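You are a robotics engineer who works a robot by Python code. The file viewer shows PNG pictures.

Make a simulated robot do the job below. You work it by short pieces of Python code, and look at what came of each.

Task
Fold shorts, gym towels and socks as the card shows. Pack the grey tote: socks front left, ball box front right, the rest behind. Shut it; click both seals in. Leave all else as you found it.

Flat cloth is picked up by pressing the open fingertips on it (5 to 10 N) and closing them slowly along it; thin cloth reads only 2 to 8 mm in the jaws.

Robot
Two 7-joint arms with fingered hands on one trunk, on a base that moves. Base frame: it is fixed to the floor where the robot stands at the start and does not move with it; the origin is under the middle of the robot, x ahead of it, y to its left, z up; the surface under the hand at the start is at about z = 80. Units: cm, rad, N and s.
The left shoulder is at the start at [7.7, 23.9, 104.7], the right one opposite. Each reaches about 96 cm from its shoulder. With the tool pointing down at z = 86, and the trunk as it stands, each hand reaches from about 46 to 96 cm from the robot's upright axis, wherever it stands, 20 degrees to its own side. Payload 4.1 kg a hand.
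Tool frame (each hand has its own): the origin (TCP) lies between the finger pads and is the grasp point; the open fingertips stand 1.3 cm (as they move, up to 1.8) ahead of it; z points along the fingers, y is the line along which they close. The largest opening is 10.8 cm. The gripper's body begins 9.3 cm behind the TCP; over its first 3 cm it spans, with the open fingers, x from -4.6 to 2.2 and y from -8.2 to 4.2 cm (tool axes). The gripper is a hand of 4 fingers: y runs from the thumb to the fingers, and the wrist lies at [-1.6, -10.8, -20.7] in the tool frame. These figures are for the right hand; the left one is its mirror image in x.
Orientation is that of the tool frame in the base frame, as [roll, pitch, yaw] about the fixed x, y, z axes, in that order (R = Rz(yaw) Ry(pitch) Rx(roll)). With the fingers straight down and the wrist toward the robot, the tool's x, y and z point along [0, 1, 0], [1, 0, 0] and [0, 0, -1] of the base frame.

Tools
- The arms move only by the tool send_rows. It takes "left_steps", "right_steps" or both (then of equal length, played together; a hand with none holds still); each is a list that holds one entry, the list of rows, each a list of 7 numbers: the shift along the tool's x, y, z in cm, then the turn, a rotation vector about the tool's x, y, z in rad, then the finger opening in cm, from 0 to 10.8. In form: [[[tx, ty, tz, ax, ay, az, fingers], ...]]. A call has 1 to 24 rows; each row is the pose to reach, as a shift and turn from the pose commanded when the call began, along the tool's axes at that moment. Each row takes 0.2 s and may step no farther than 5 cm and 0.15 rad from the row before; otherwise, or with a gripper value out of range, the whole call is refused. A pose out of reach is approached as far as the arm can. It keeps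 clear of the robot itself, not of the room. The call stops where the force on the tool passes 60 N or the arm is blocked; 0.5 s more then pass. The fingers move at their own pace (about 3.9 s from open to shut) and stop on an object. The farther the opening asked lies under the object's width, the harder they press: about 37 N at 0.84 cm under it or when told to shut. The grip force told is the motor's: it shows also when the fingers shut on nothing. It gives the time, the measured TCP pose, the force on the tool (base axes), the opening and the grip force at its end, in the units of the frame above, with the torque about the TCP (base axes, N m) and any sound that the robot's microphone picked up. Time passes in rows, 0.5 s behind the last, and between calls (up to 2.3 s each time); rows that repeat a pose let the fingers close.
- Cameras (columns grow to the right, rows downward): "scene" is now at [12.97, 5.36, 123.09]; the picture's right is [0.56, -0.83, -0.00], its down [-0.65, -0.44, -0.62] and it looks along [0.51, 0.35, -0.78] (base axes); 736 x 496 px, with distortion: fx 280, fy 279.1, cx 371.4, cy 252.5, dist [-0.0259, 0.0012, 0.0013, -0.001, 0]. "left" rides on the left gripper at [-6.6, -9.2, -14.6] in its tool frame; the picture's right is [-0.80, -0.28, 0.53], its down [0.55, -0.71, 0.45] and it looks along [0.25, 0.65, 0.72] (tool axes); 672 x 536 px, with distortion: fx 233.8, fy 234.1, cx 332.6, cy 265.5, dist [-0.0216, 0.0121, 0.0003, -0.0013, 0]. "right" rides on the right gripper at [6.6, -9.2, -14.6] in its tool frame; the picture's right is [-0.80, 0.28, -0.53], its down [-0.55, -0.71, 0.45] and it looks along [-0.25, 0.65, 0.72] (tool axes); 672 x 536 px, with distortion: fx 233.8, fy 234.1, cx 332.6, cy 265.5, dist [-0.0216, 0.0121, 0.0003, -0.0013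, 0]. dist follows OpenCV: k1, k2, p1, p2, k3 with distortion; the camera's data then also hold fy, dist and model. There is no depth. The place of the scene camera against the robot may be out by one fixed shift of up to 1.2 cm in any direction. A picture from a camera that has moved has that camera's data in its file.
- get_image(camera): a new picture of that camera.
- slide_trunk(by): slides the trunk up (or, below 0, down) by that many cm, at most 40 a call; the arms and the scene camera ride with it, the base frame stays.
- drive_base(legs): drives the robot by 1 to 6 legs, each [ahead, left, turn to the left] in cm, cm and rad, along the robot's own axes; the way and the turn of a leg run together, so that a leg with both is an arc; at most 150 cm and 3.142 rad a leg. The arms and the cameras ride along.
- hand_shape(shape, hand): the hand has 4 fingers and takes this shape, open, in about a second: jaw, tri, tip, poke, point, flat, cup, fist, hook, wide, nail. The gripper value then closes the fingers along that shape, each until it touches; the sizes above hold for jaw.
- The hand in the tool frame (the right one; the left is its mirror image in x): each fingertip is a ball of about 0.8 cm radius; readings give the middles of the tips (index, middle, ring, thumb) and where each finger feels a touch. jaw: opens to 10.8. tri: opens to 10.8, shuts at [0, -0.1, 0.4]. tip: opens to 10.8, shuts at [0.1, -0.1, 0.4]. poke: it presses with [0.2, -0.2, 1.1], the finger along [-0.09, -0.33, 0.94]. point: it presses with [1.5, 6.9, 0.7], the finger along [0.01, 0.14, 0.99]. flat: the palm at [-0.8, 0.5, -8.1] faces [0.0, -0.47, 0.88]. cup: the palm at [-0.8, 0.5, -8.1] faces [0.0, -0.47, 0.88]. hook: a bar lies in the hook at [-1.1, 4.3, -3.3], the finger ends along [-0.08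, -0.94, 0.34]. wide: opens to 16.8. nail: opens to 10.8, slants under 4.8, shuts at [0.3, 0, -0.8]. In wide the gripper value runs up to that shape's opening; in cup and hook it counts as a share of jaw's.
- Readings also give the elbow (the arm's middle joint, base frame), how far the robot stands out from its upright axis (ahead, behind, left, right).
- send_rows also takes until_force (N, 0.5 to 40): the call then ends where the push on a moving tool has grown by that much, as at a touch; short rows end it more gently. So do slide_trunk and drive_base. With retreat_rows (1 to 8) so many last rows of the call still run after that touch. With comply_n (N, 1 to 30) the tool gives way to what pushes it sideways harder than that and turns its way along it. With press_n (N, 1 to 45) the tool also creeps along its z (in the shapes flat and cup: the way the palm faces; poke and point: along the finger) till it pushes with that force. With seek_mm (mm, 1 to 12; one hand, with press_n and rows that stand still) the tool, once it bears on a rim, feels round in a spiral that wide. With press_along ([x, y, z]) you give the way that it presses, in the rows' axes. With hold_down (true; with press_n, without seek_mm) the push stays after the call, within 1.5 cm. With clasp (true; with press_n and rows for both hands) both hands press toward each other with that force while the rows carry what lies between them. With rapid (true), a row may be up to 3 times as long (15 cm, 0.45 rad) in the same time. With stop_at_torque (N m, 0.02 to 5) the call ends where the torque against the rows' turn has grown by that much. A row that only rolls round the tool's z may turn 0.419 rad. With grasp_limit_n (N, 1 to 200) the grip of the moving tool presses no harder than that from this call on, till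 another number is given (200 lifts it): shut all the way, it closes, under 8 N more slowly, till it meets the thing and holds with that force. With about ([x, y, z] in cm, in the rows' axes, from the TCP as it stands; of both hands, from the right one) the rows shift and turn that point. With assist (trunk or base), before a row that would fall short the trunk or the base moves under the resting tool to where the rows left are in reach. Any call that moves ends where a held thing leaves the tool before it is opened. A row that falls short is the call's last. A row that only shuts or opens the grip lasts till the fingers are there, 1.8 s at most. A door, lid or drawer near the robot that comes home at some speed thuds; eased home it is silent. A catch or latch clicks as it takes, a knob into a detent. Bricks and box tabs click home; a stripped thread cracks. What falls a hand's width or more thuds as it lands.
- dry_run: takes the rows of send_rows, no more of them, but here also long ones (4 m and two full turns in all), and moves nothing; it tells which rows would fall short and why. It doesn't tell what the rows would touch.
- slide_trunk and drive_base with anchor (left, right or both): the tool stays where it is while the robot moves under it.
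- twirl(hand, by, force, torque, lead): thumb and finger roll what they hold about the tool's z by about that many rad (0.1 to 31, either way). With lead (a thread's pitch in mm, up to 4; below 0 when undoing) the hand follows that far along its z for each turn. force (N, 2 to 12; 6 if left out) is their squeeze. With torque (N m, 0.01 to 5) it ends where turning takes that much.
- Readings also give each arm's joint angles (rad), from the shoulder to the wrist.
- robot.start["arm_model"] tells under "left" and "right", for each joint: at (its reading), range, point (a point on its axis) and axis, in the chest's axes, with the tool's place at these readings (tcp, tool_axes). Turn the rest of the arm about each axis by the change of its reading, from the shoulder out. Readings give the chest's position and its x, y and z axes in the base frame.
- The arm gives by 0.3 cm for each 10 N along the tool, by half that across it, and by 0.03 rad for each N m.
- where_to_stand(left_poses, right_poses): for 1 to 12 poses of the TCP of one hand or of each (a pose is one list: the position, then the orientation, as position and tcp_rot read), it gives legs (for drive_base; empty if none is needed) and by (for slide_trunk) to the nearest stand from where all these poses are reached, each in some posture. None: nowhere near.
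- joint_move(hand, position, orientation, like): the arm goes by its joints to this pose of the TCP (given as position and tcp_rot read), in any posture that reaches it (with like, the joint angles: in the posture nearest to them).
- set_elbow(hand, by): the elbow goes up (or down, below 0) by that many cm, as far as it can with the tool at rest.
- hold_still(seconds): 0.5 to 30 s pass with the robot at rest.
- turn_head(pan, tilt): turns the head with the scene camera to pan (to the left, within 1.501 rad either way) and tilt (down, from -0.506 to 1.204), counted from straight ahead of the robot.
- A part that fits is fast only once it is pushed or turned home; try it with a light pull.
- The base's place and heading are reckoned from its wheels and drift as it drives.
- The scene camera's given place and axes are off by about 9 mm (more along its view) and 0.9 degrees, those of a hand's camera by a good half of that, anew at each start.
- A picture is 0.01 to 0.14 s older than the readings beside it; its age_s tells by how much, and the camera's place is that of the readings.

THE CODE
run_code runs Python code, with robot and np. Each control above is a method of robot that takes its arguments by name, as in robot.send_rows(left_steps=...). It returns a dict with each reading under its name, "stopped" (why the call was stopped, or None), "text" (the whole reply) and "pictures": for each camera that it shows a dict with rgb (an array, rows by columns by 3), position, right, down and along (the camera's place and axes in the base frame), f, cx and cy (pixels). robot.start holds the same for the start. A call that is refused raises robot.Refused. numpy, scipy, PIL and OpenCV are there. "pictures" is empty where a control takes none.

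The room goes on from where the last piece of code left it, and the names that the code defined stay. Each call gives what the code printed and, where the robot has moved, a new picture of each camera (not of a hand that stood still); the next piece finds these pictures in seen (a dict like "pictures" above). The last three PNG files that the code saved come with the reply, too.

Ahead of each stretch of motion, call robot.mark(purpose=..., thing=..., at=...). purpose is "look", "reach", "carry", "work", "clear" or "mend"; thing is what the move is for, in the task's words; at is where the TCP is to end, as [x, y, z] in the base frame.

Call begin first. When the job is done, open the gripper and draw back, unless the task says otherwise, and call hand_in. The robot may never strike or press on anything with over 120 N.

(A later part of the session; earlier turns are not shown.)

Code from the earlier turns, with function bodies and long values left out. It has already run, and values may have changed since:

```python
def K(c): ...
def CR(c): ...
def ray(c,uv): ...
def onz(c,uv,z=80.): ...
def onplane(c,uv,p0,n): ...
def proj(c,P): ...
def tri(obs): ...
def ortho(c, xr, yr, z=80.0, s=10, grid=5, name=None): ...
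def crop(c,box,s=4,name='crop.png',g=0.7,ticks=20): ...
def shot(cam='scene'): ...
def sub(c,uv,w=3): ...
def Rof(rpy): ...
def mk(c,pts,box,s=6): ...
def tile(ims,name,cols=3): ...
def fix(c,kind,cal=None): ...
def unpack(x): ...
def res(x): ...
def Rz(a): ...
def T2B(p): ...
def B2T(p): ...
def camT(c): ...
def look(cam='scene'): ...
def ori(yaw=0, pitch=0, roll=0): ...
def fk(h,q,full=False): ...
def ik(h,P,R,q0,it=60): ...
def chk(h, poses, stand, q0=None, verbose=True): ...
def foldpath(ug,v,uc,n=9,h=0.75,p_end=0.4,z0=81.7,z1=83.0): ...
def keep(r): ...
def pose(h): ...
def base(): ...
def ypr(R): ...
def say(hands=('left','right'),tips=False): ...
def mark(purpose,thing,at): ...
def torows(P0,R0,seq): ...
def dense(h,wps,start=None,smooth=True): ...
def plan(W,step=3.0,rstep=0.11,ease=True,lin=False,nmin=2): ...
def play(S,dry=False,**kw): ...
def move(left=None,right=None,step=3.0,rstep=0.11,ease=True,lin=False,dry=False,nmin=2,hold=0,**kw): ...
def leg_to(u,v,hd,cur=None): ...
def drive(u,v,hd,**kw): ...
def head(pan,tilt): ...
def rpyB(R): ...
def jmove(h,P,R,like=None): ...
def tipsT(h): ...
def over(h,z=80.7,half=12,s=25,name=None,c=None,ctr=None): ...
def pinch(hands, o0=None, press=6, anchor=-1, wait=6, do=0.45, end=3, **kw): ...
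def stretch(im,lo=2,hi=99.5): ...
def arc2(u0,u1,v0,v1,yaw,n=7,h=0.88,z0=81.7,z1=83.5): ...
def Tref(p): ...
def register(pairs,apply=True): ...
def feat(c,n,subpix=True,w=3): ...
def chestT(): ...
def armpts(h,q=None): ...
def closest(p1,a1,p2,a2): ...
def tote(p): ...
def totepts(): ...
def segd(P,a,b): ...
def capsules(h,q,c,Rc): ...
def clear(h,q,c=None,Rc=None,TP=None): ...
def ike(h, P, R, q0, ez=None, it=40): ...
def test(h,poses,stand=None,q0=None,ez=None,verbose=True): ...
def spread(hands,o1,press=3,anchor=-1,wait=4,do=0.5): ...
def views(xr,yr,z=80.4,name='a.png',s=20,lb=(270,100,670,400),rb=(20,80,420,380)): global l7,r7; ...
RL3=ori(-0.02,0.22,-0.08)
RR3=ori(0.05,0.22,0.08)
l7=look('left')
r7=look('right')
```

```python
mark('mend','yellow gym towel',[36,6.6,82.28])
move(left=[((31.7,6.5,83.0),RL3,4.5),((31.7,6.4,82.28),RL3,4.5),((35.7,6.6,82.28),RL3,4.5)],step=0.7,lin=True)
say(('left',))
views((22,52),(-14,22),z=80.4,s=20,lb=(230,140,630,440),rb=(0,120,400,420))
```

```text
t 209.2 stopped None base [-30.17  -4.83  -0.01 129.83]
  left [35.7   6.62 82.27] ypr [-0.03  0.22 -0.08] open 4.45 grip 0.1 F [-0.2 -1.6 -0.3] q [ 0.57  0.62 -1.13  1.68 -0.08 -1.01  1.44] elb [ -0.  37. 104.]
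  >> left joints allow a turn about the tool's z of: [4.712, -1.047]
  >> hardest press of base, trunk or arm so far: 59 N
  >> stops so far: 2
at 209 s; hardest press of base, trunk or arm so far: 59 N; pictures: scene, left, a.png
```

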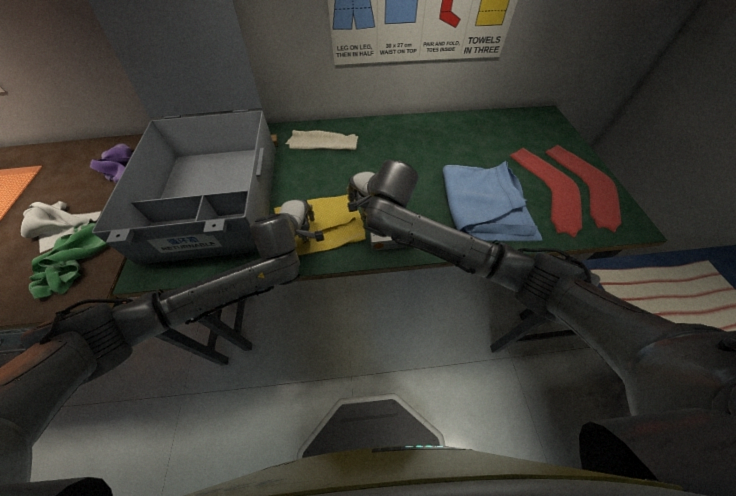

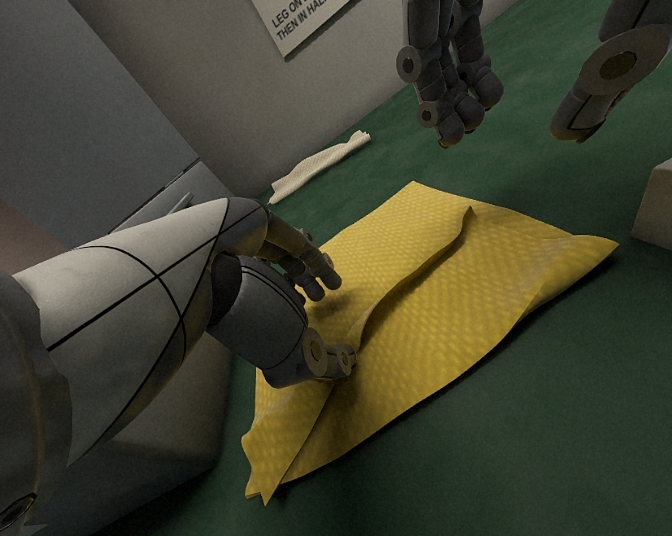

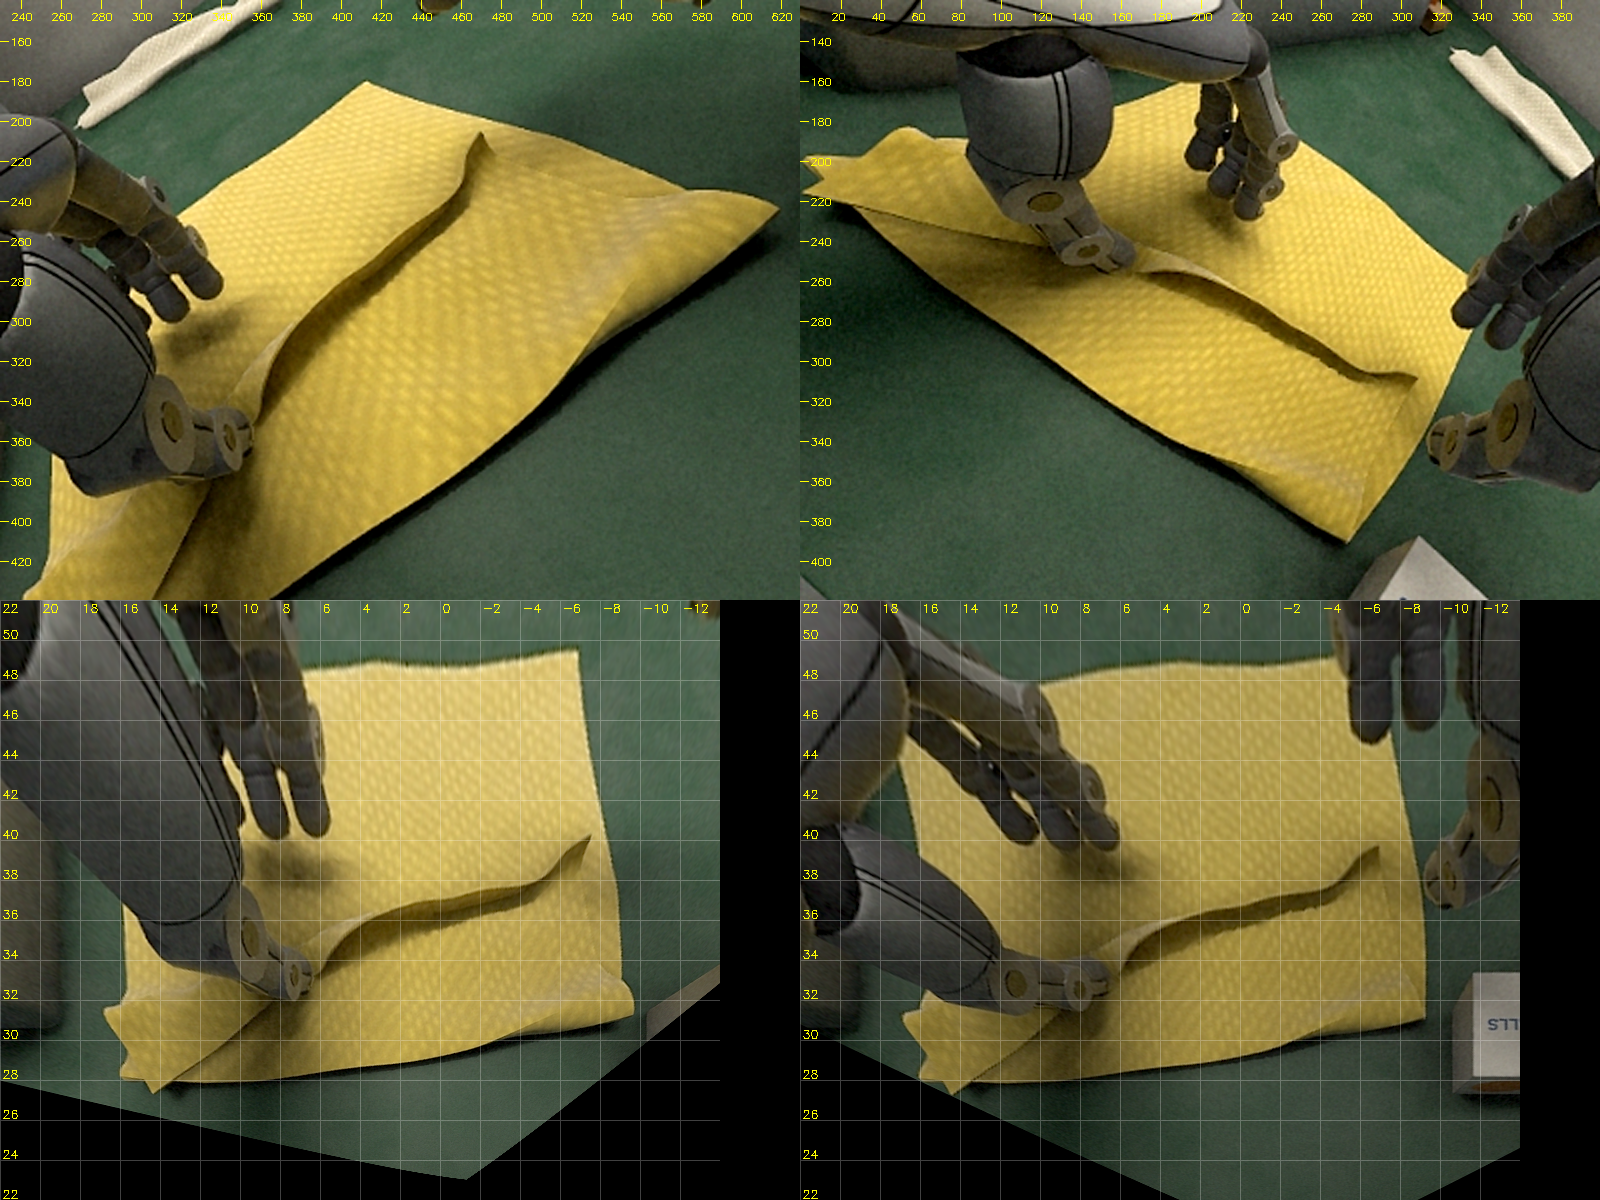

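```python
mark('mend','yellow gym towel',[40.3,9,82.28])
move(left=[((40.3,9.0,82.28),RL3,4.5)],step=0.7,lin=True)
say(('left',))
views((22,52),(-14,22),z=80.4,s=20,lb=(230,180,630,480),rb=(0,120,400,420))
```

```text
t 211.8 stopped None base [-30.17  -4.83  -0.01 129.83]
  left [40.22  9.01 82.28] ypr [-0.02  0.22 -0.08] open 4.45 grip 0.0 F [-0.5 -1.6  0. ] q [ 0.62  0.62 -1.1   1.56 -0.01 -0.91  1.4 ] elb [  1.  37. 105.]
  >> left joints allow a turn about the tool's z of: [2.618, -1.745]
  >> hardest press of base, trunk or arm so far: 59 N
  >> stops so far: 2
at 212 s; hardest press of base, trunk or arm so far: 59 N; pictures: scene, left, a.png
```

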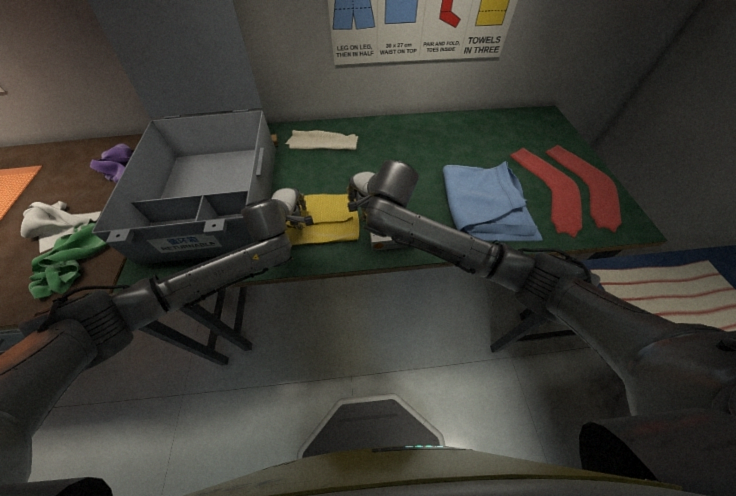

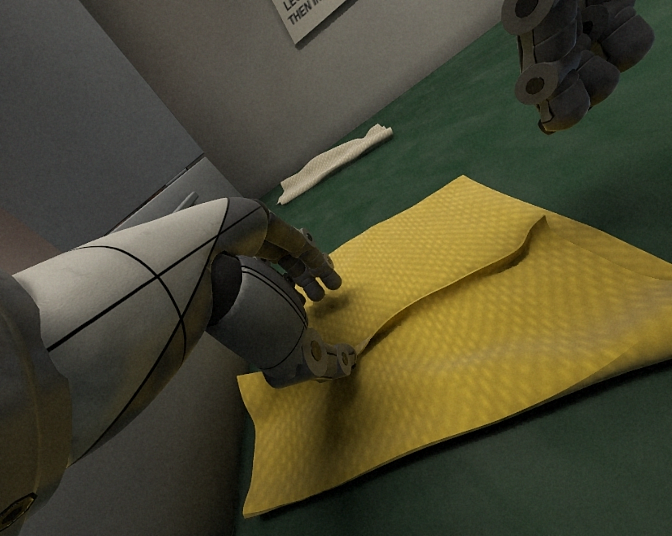

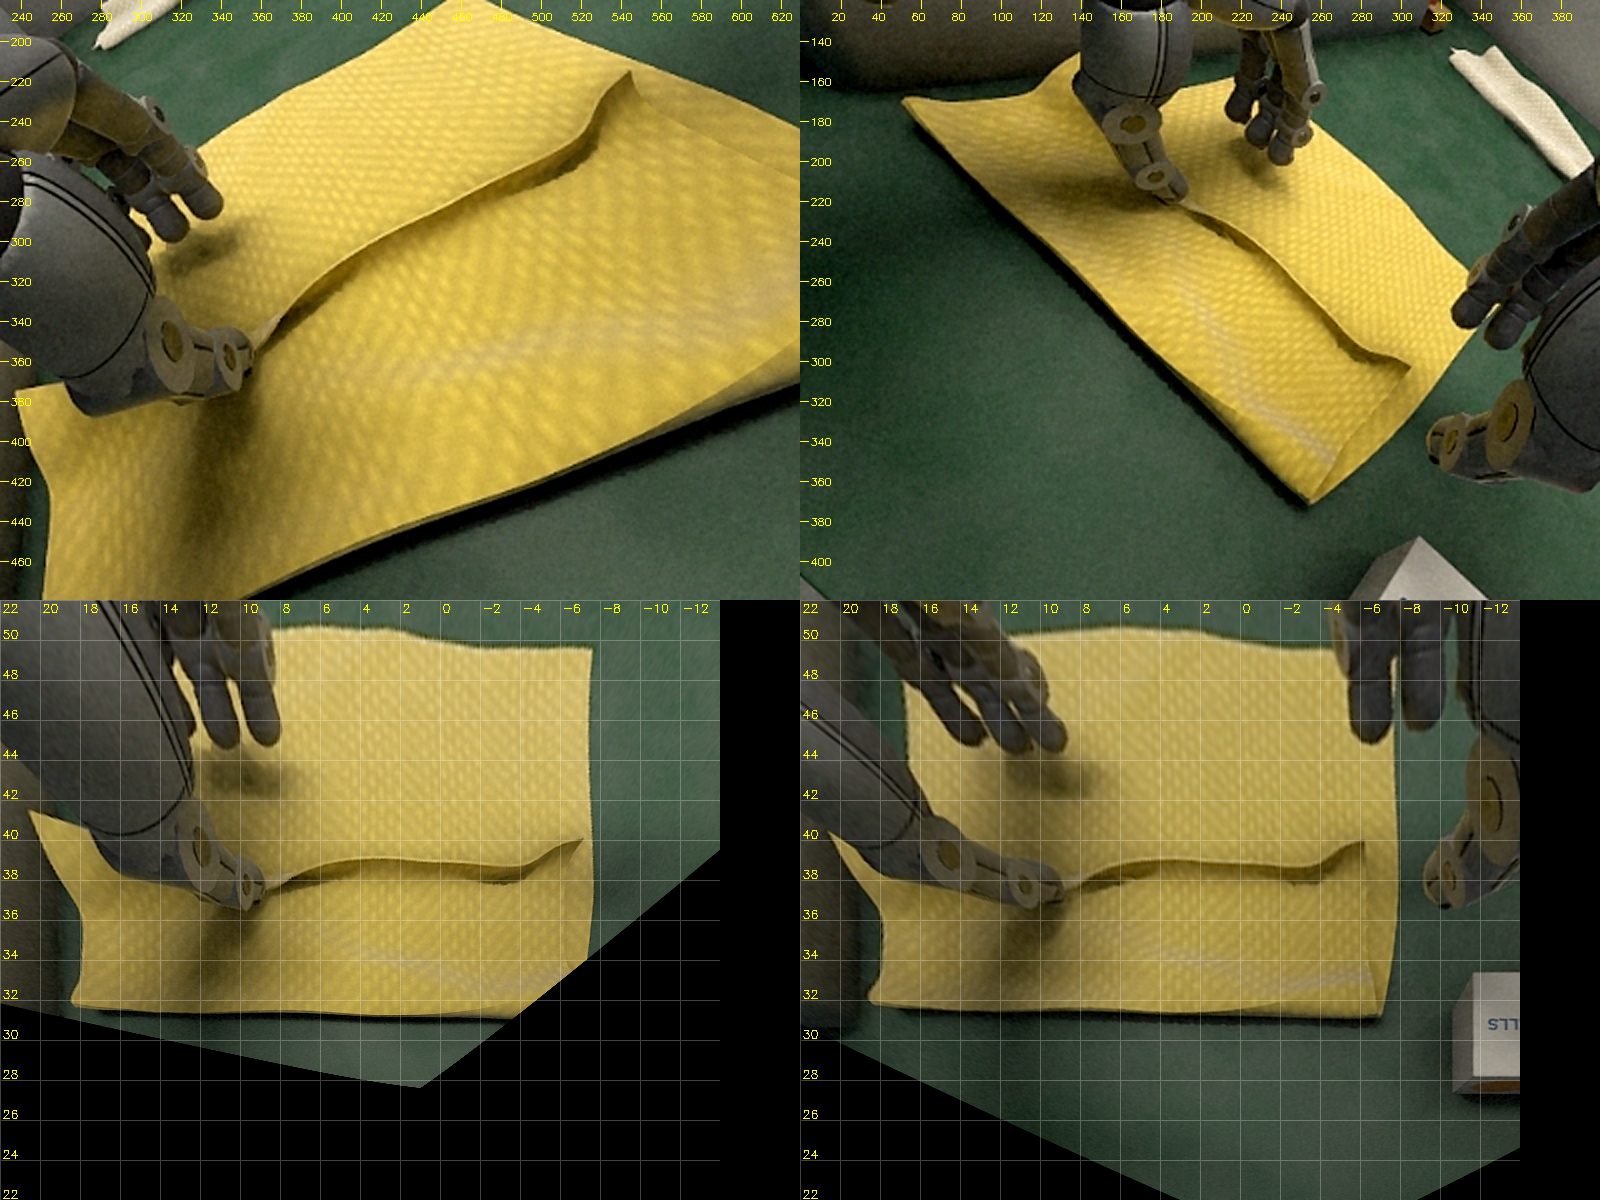

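```python
RL1=ori(0.03,0.02,-0.04); RR1=ori(0.05,0.02,0.08)
move(left=[((42.0,9.0,82.45),RL3,4.5)],step=0.7)
mark('reach','yellow gym towel',[33.1,12.2,83.2])
L=[((42,9.3,84.8),RL3,4.4),((35,11.9,85),RL1,4),((33.1,12.2,83.3),RL1,4)]
R=[((35.5,-7.5,87.5),ori(0.25,0.08,0.08),4),((33.4,-4,85.5),RR1,4),((32.9,-3.4,83.3),RR1,4)]
test('left',L+[((33.1,12.2,81.3),RL1),((44,11.5,82.2),ori(0.03,0.1,-0.04)),((47,11.5,82.1),ori(0.03,0.14,-0.04))])
move(left=L,right=R,step=1.8)
say()
tile([over('left',z=80.5,half=11,s=28),over('right',z=80.5,half=11,s=28)],'a.png',2)
```

```text
left [42.   9.3 84.8] err 0.0 margin 0.96 j3 elbow [  3.  37. 107.] clear neck 3.9 fore 6.8
left [35.  11.9 85. ] err 0.0 margin 0.73 j3 elbow [  2.  40. 109.] clear palm 2.3 fore 10.2
left [33.1 12.2 83.3] err 0.0 margin 0.71 j3 elbow [  1.  41. 108.] clear palm 2.0 fore 10.8
left [33.1 12.2 81.3] err 0.0 margin 0.76 j3 elbow [  0.  40. 107.] clear palm 1.9 fore 10.2
left [44.  11.5 82.2] err 0.0 margin 1.01 j1 elbow [  5.  35. 108.] clear neck 2.5 fore 4.1
left [47.  11.5 82.1] err 0.0 margin 0.97 j1 elbow [  7.  33. 108.] clear palm 2.4 fore 2.6
t 215.6 stopped None base [-30.17  -4.83  -0.01 129.84]
  left [33.08 12.25 83.33] ypr [ 0.03  0.02 -0.04] open 4.0 grip 0.1 F [-0.2 -1.2 -0.4] q [ 0.62  0.76 -1.12  1.82  0.23 -1.16  1.37] elb [  1.  41. 108.]
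  right [32.91 -3.33 83.3 ] ypr [0.05 0.02 0.08] open 3.8 grip 0.0 F [1.  0.1 0.2] q [ 0.58  0.22 -0.95  1.58  0.05 -1.29  1.1 ] elb [ -0. -33.  99.]
  >> left joints allow a turn about the tool's z of: [1.047, -0.524]
  >> right joints allow a turn about the tool's z of: [0.524, -2.618]
  >> hardest press of base, trunk or arm so far: 59 N
  >> stops so far: 2
at 216 s; hardest press of base, trunk or arm so far: 59 N; pictures: scene, right, left, a.png
```

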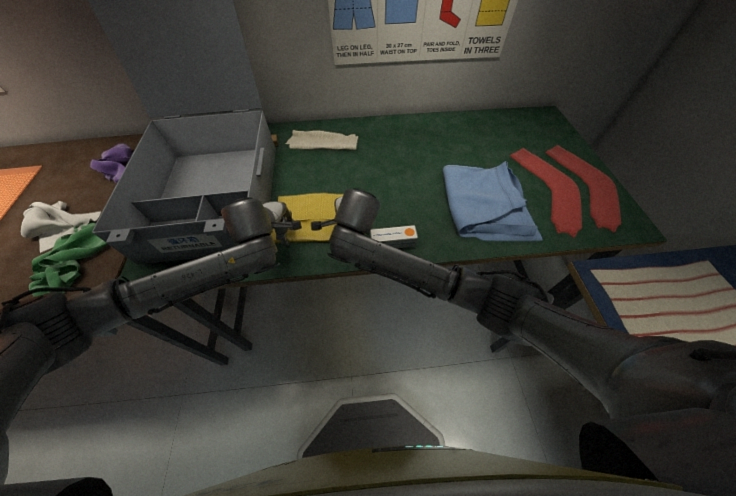

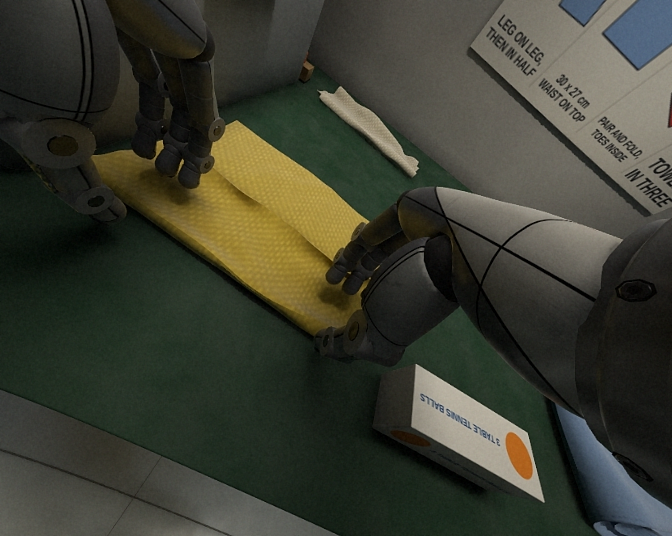

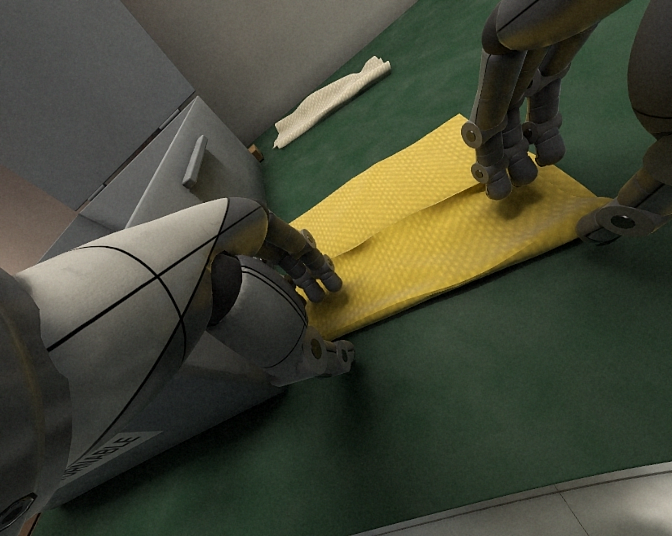

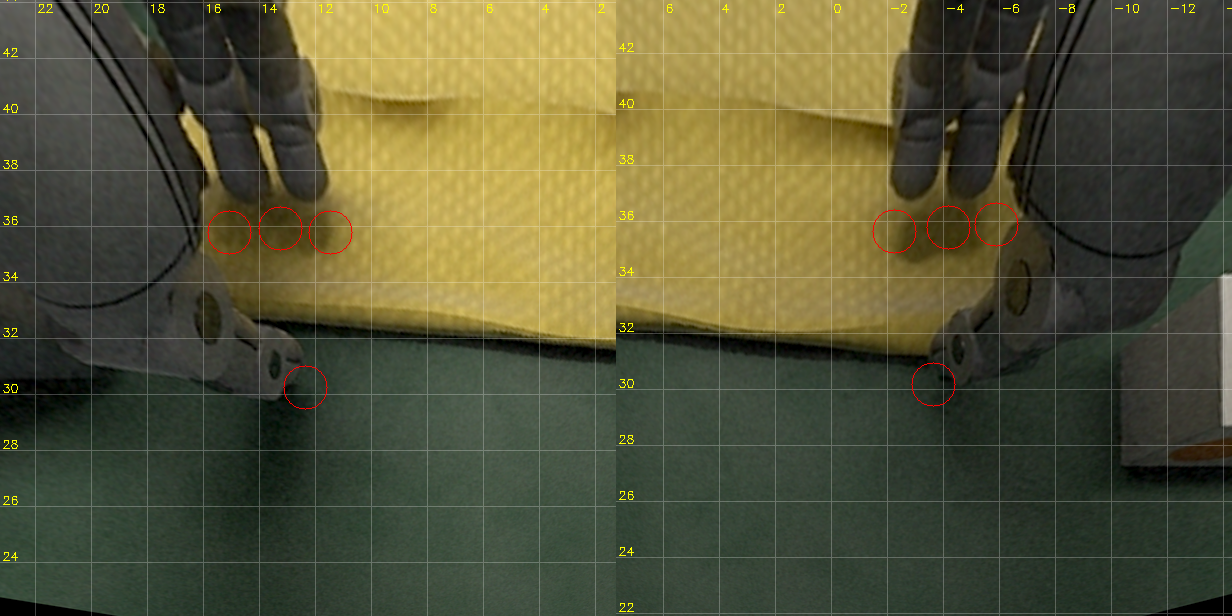

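```python
move(left=[((34.4,12.2,81.9),RL1)],right=[((33.1,-3.4,81.9),RR1)],step=1.0)
mark('work','yellow gym towel',[32.8,12.2,81.4])
pinch(('left','right'),anchor=-1,press=7,do=0.4,wait=5)
say(tips=True)
views((24,54),(-14,22),z=80.2,s=20)
```

```text
t 220.3 stopped None base [-30.17  -4.83  -0.01 129.78]
  left [32.94 12.1  81.3 ] ypr [ 0.02  0.03 -0.04] open 0.7 grip 36.5 F [ 0.1 -1.2  8.9] q [ 0.59  0.73 -1.13  1.77  0.18 -1.11  1.36] elb [ -0.  40. 106.]
    tips [[-0.87, 1.4, 0.4], [1.19, 1.11, 0.37], [2.68, 0.75, 0.04], [-0.29, 0.02, -0.14]]
  right [31.58 -3.38 81.36] ypr [0.05 0.03 0.08] open 0.6 grip 36.9 F [1.5 1.2 8.1] q [ 0.54  0.23 -0.98  1.57  0.01 -1.25  1.14] elb [ -2. -33.  98.]
    tips [[1.0, 1.34, 0.33], [-1.02, 1.08, 0.36], [-2.69, 0.73, 0.01], [0.29, 0.29, -0.2]]
  >> left_mean force: [1.83, -1.9, 9.19]
  >> right_mean force: [1.83, 1.95, 7.91]
  >> left joints allow a turn about the tool's z of: [1.047, -0.524]
  >> right joints allow a turn about the tool's z of: [0.524, -2.618]
  >> hardest press of base, trunk or arm so far: 59 N
  >> stops so far: 2
at 220 s; hardest press of base, trunk or arm so far: 59 N; pictures: scene, right, left, a.png
```

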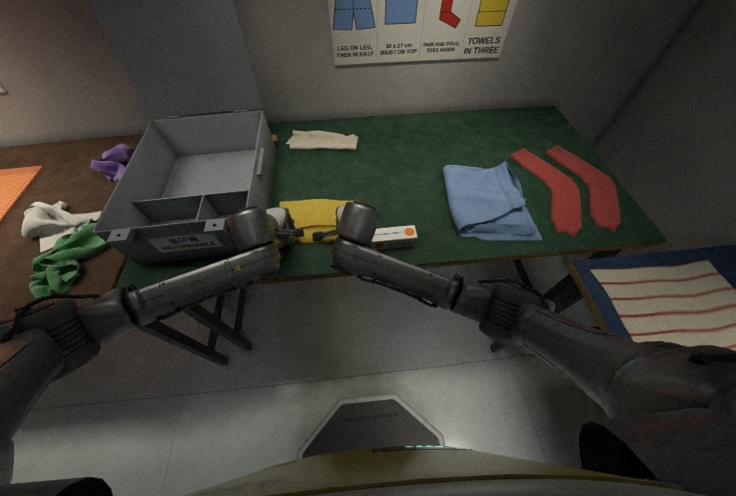

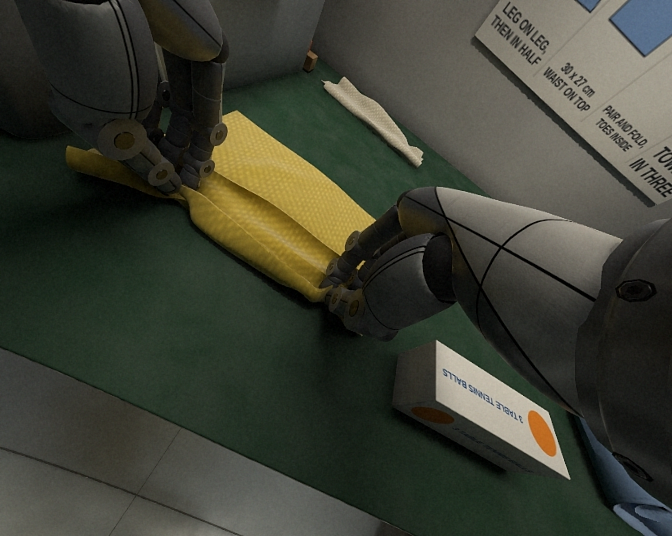

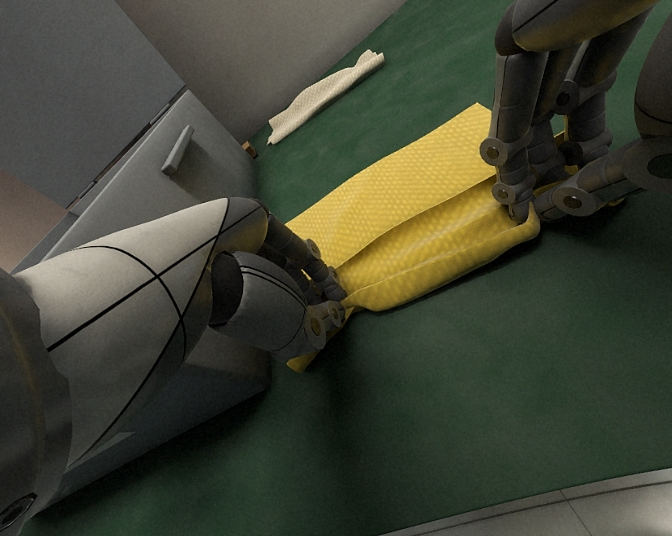

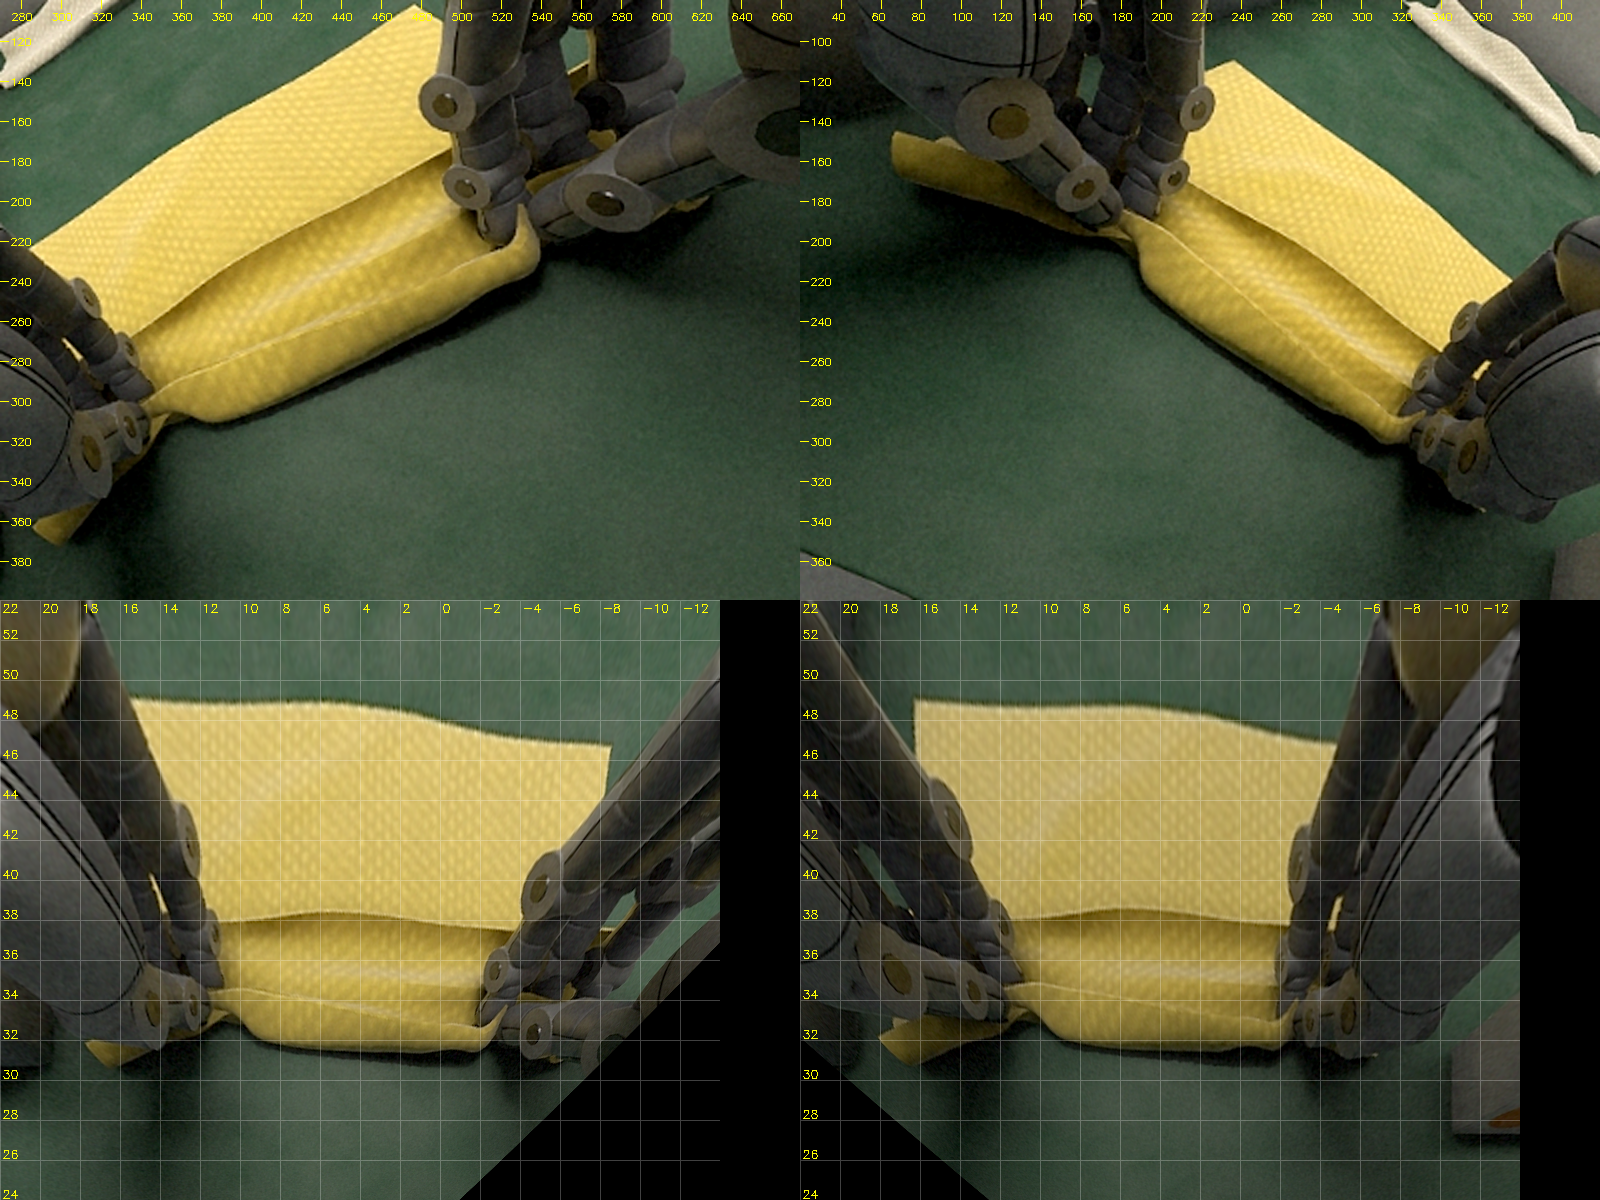

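```python
RL2=ori(0.0,0.1,-0.04); RR2=ori(-0.02,0.1,0.08)
L=[((33.5,12.0,84.5),RL1),((38.7,11.6,87),RL1),((43.6,11.2,85.2),RL2),((44.9,11.1,82.9),RL2)]
R=[((32.1,-3.5,84.5),RR1),((37.1,-3.9,87),RR1),((41.9,-4.3,85.2),RR2),((43.2,-4.4,82.7),RR2)]
mark('work','yellow gym towel',[44.9,11.1,82.4])
move(left=L,right=R,step=1.5)
say()
views((28,58),(-14,22),name='b.png',lb=(270,140,670,440),rb=(20,120,420,420))
mark('clear','yellow gym towel',[48,10.5,90])
move(left=[((45.5,11.1,82.2),RL2,2.2)],right=[((43.8,-4.4,82.2),RR2,2.2)],nmin=5,ease=False)
move(left=[((49.0,10.8,82.2),RL2,2.6)],right=[((47.3,-4.8,82.2),ori(-0.02,0.14,0.08),2.6)],step=0.8)
say()
move(left=[((49,10.7,84.8),RL2,2.6),((46,8,93),ori(0,0.05),3.4)],right=[((47.5,-4.9,84.8),ori(-0.02,0.14,0.08),2.6),((45,-9,93),ori(0.05,0.05,0.08),3.4)],step=2)
say()
views((28,58),(-14,22),lb=(270,200,670,500),rb=(20,160,420,460))
```

```text
t 223.7 stopped None base [-30.17  -4.83  -0.01 129.79]
  left [44.89 11.11 82.34] ypr [ 0.    0.09 -0.04] open 0.18 grip 36.7 F [ 0.6 -2.3  0.3] q [ 0.75  0.59 -1.1   1.39  0.27 -0.93  1.23] elb [  6.  34. 108.]
  right [43.16 -4.43 82.08] ypr [-0.02  0.09  0.08] open 0.26 grip 37.5 F [-0.2  1.1  1.5] q [ 0.72  0.15 -0.91  1.19  0.05 -1.06  1.13] elb [  4. -29. 102.]
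  >> left joints allow a turn about the tool's z of: [0.698, -0.349]
  >> right joints allow a turn about the tool's z of: [0.524, -1.047]
  >> hardest press of base, trunk or arm so far: 59 N
  >> stops so far: 2
t 226.8 stopped None base [-30.17  -4.83  -0.01 129.81]
  left [49.06 10.79 82.23] ypr [-0.    0.1  -0.04] open 2.57 grip 0.2 F [-1.5 -0.9 -1.2] q [ 0.83  0.53 -1.12  1.21  0.34 -0.82  1.18] elb [  8.  31. 109.]
  right [47.38 -4.74 82.24] ypr [-0.02  0.14  0.08] open 2.47 grip 0.0 F [-1.1 -0.5  0.5] q [ 0.79  0.12 -0.9   1.02  0.04 -0.93  1.14] elb [  6. -27. 104.]
  >> left joints allow a turn about the tool's z of: [0.698, -0.349]
  >> right joints allow a turn about the tool's z of: [0.698, -0.873]
  >> hardest press of base, trunk or arm so far: 59 N
  >> stops so far: 2
t 229.1 stopped None base [-30.17  -4.83  -0.01 129.9 ]
  left [45.98  8.01 93.  ] ypr [ 0.    0.05 -0.01] open 3.38 grip 0.0 F [-0.5 -1.8 -0.8] q [ 0.93  0.63 -1.09  1.54  0.46 -1.17  1.19] elb [ 10.  34. 113.]
  right [44.97 -9.06 92.93] ypr [0.05 0.05 0.09] open 3.2 grip 0.1 F [1.5 0.4 0.5] q [ 0.81  0.31 -0.81  1.44  0.3  -1.25  0.95] elb [  7. -34. 106.]
  >> left joints allow a turn about the tool's z of: [1.745, -0.524]
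  >> right joints allow a turn about the tool's z of: [0.524, -1.745]
  >> hardest press of base, trunk or arm so far: 59 N
  >> stops so far: 2
at 229 s; hardest press of base, trunk or arm so far: 59 N; pictures: scene, right, left, b.png, a.png
```

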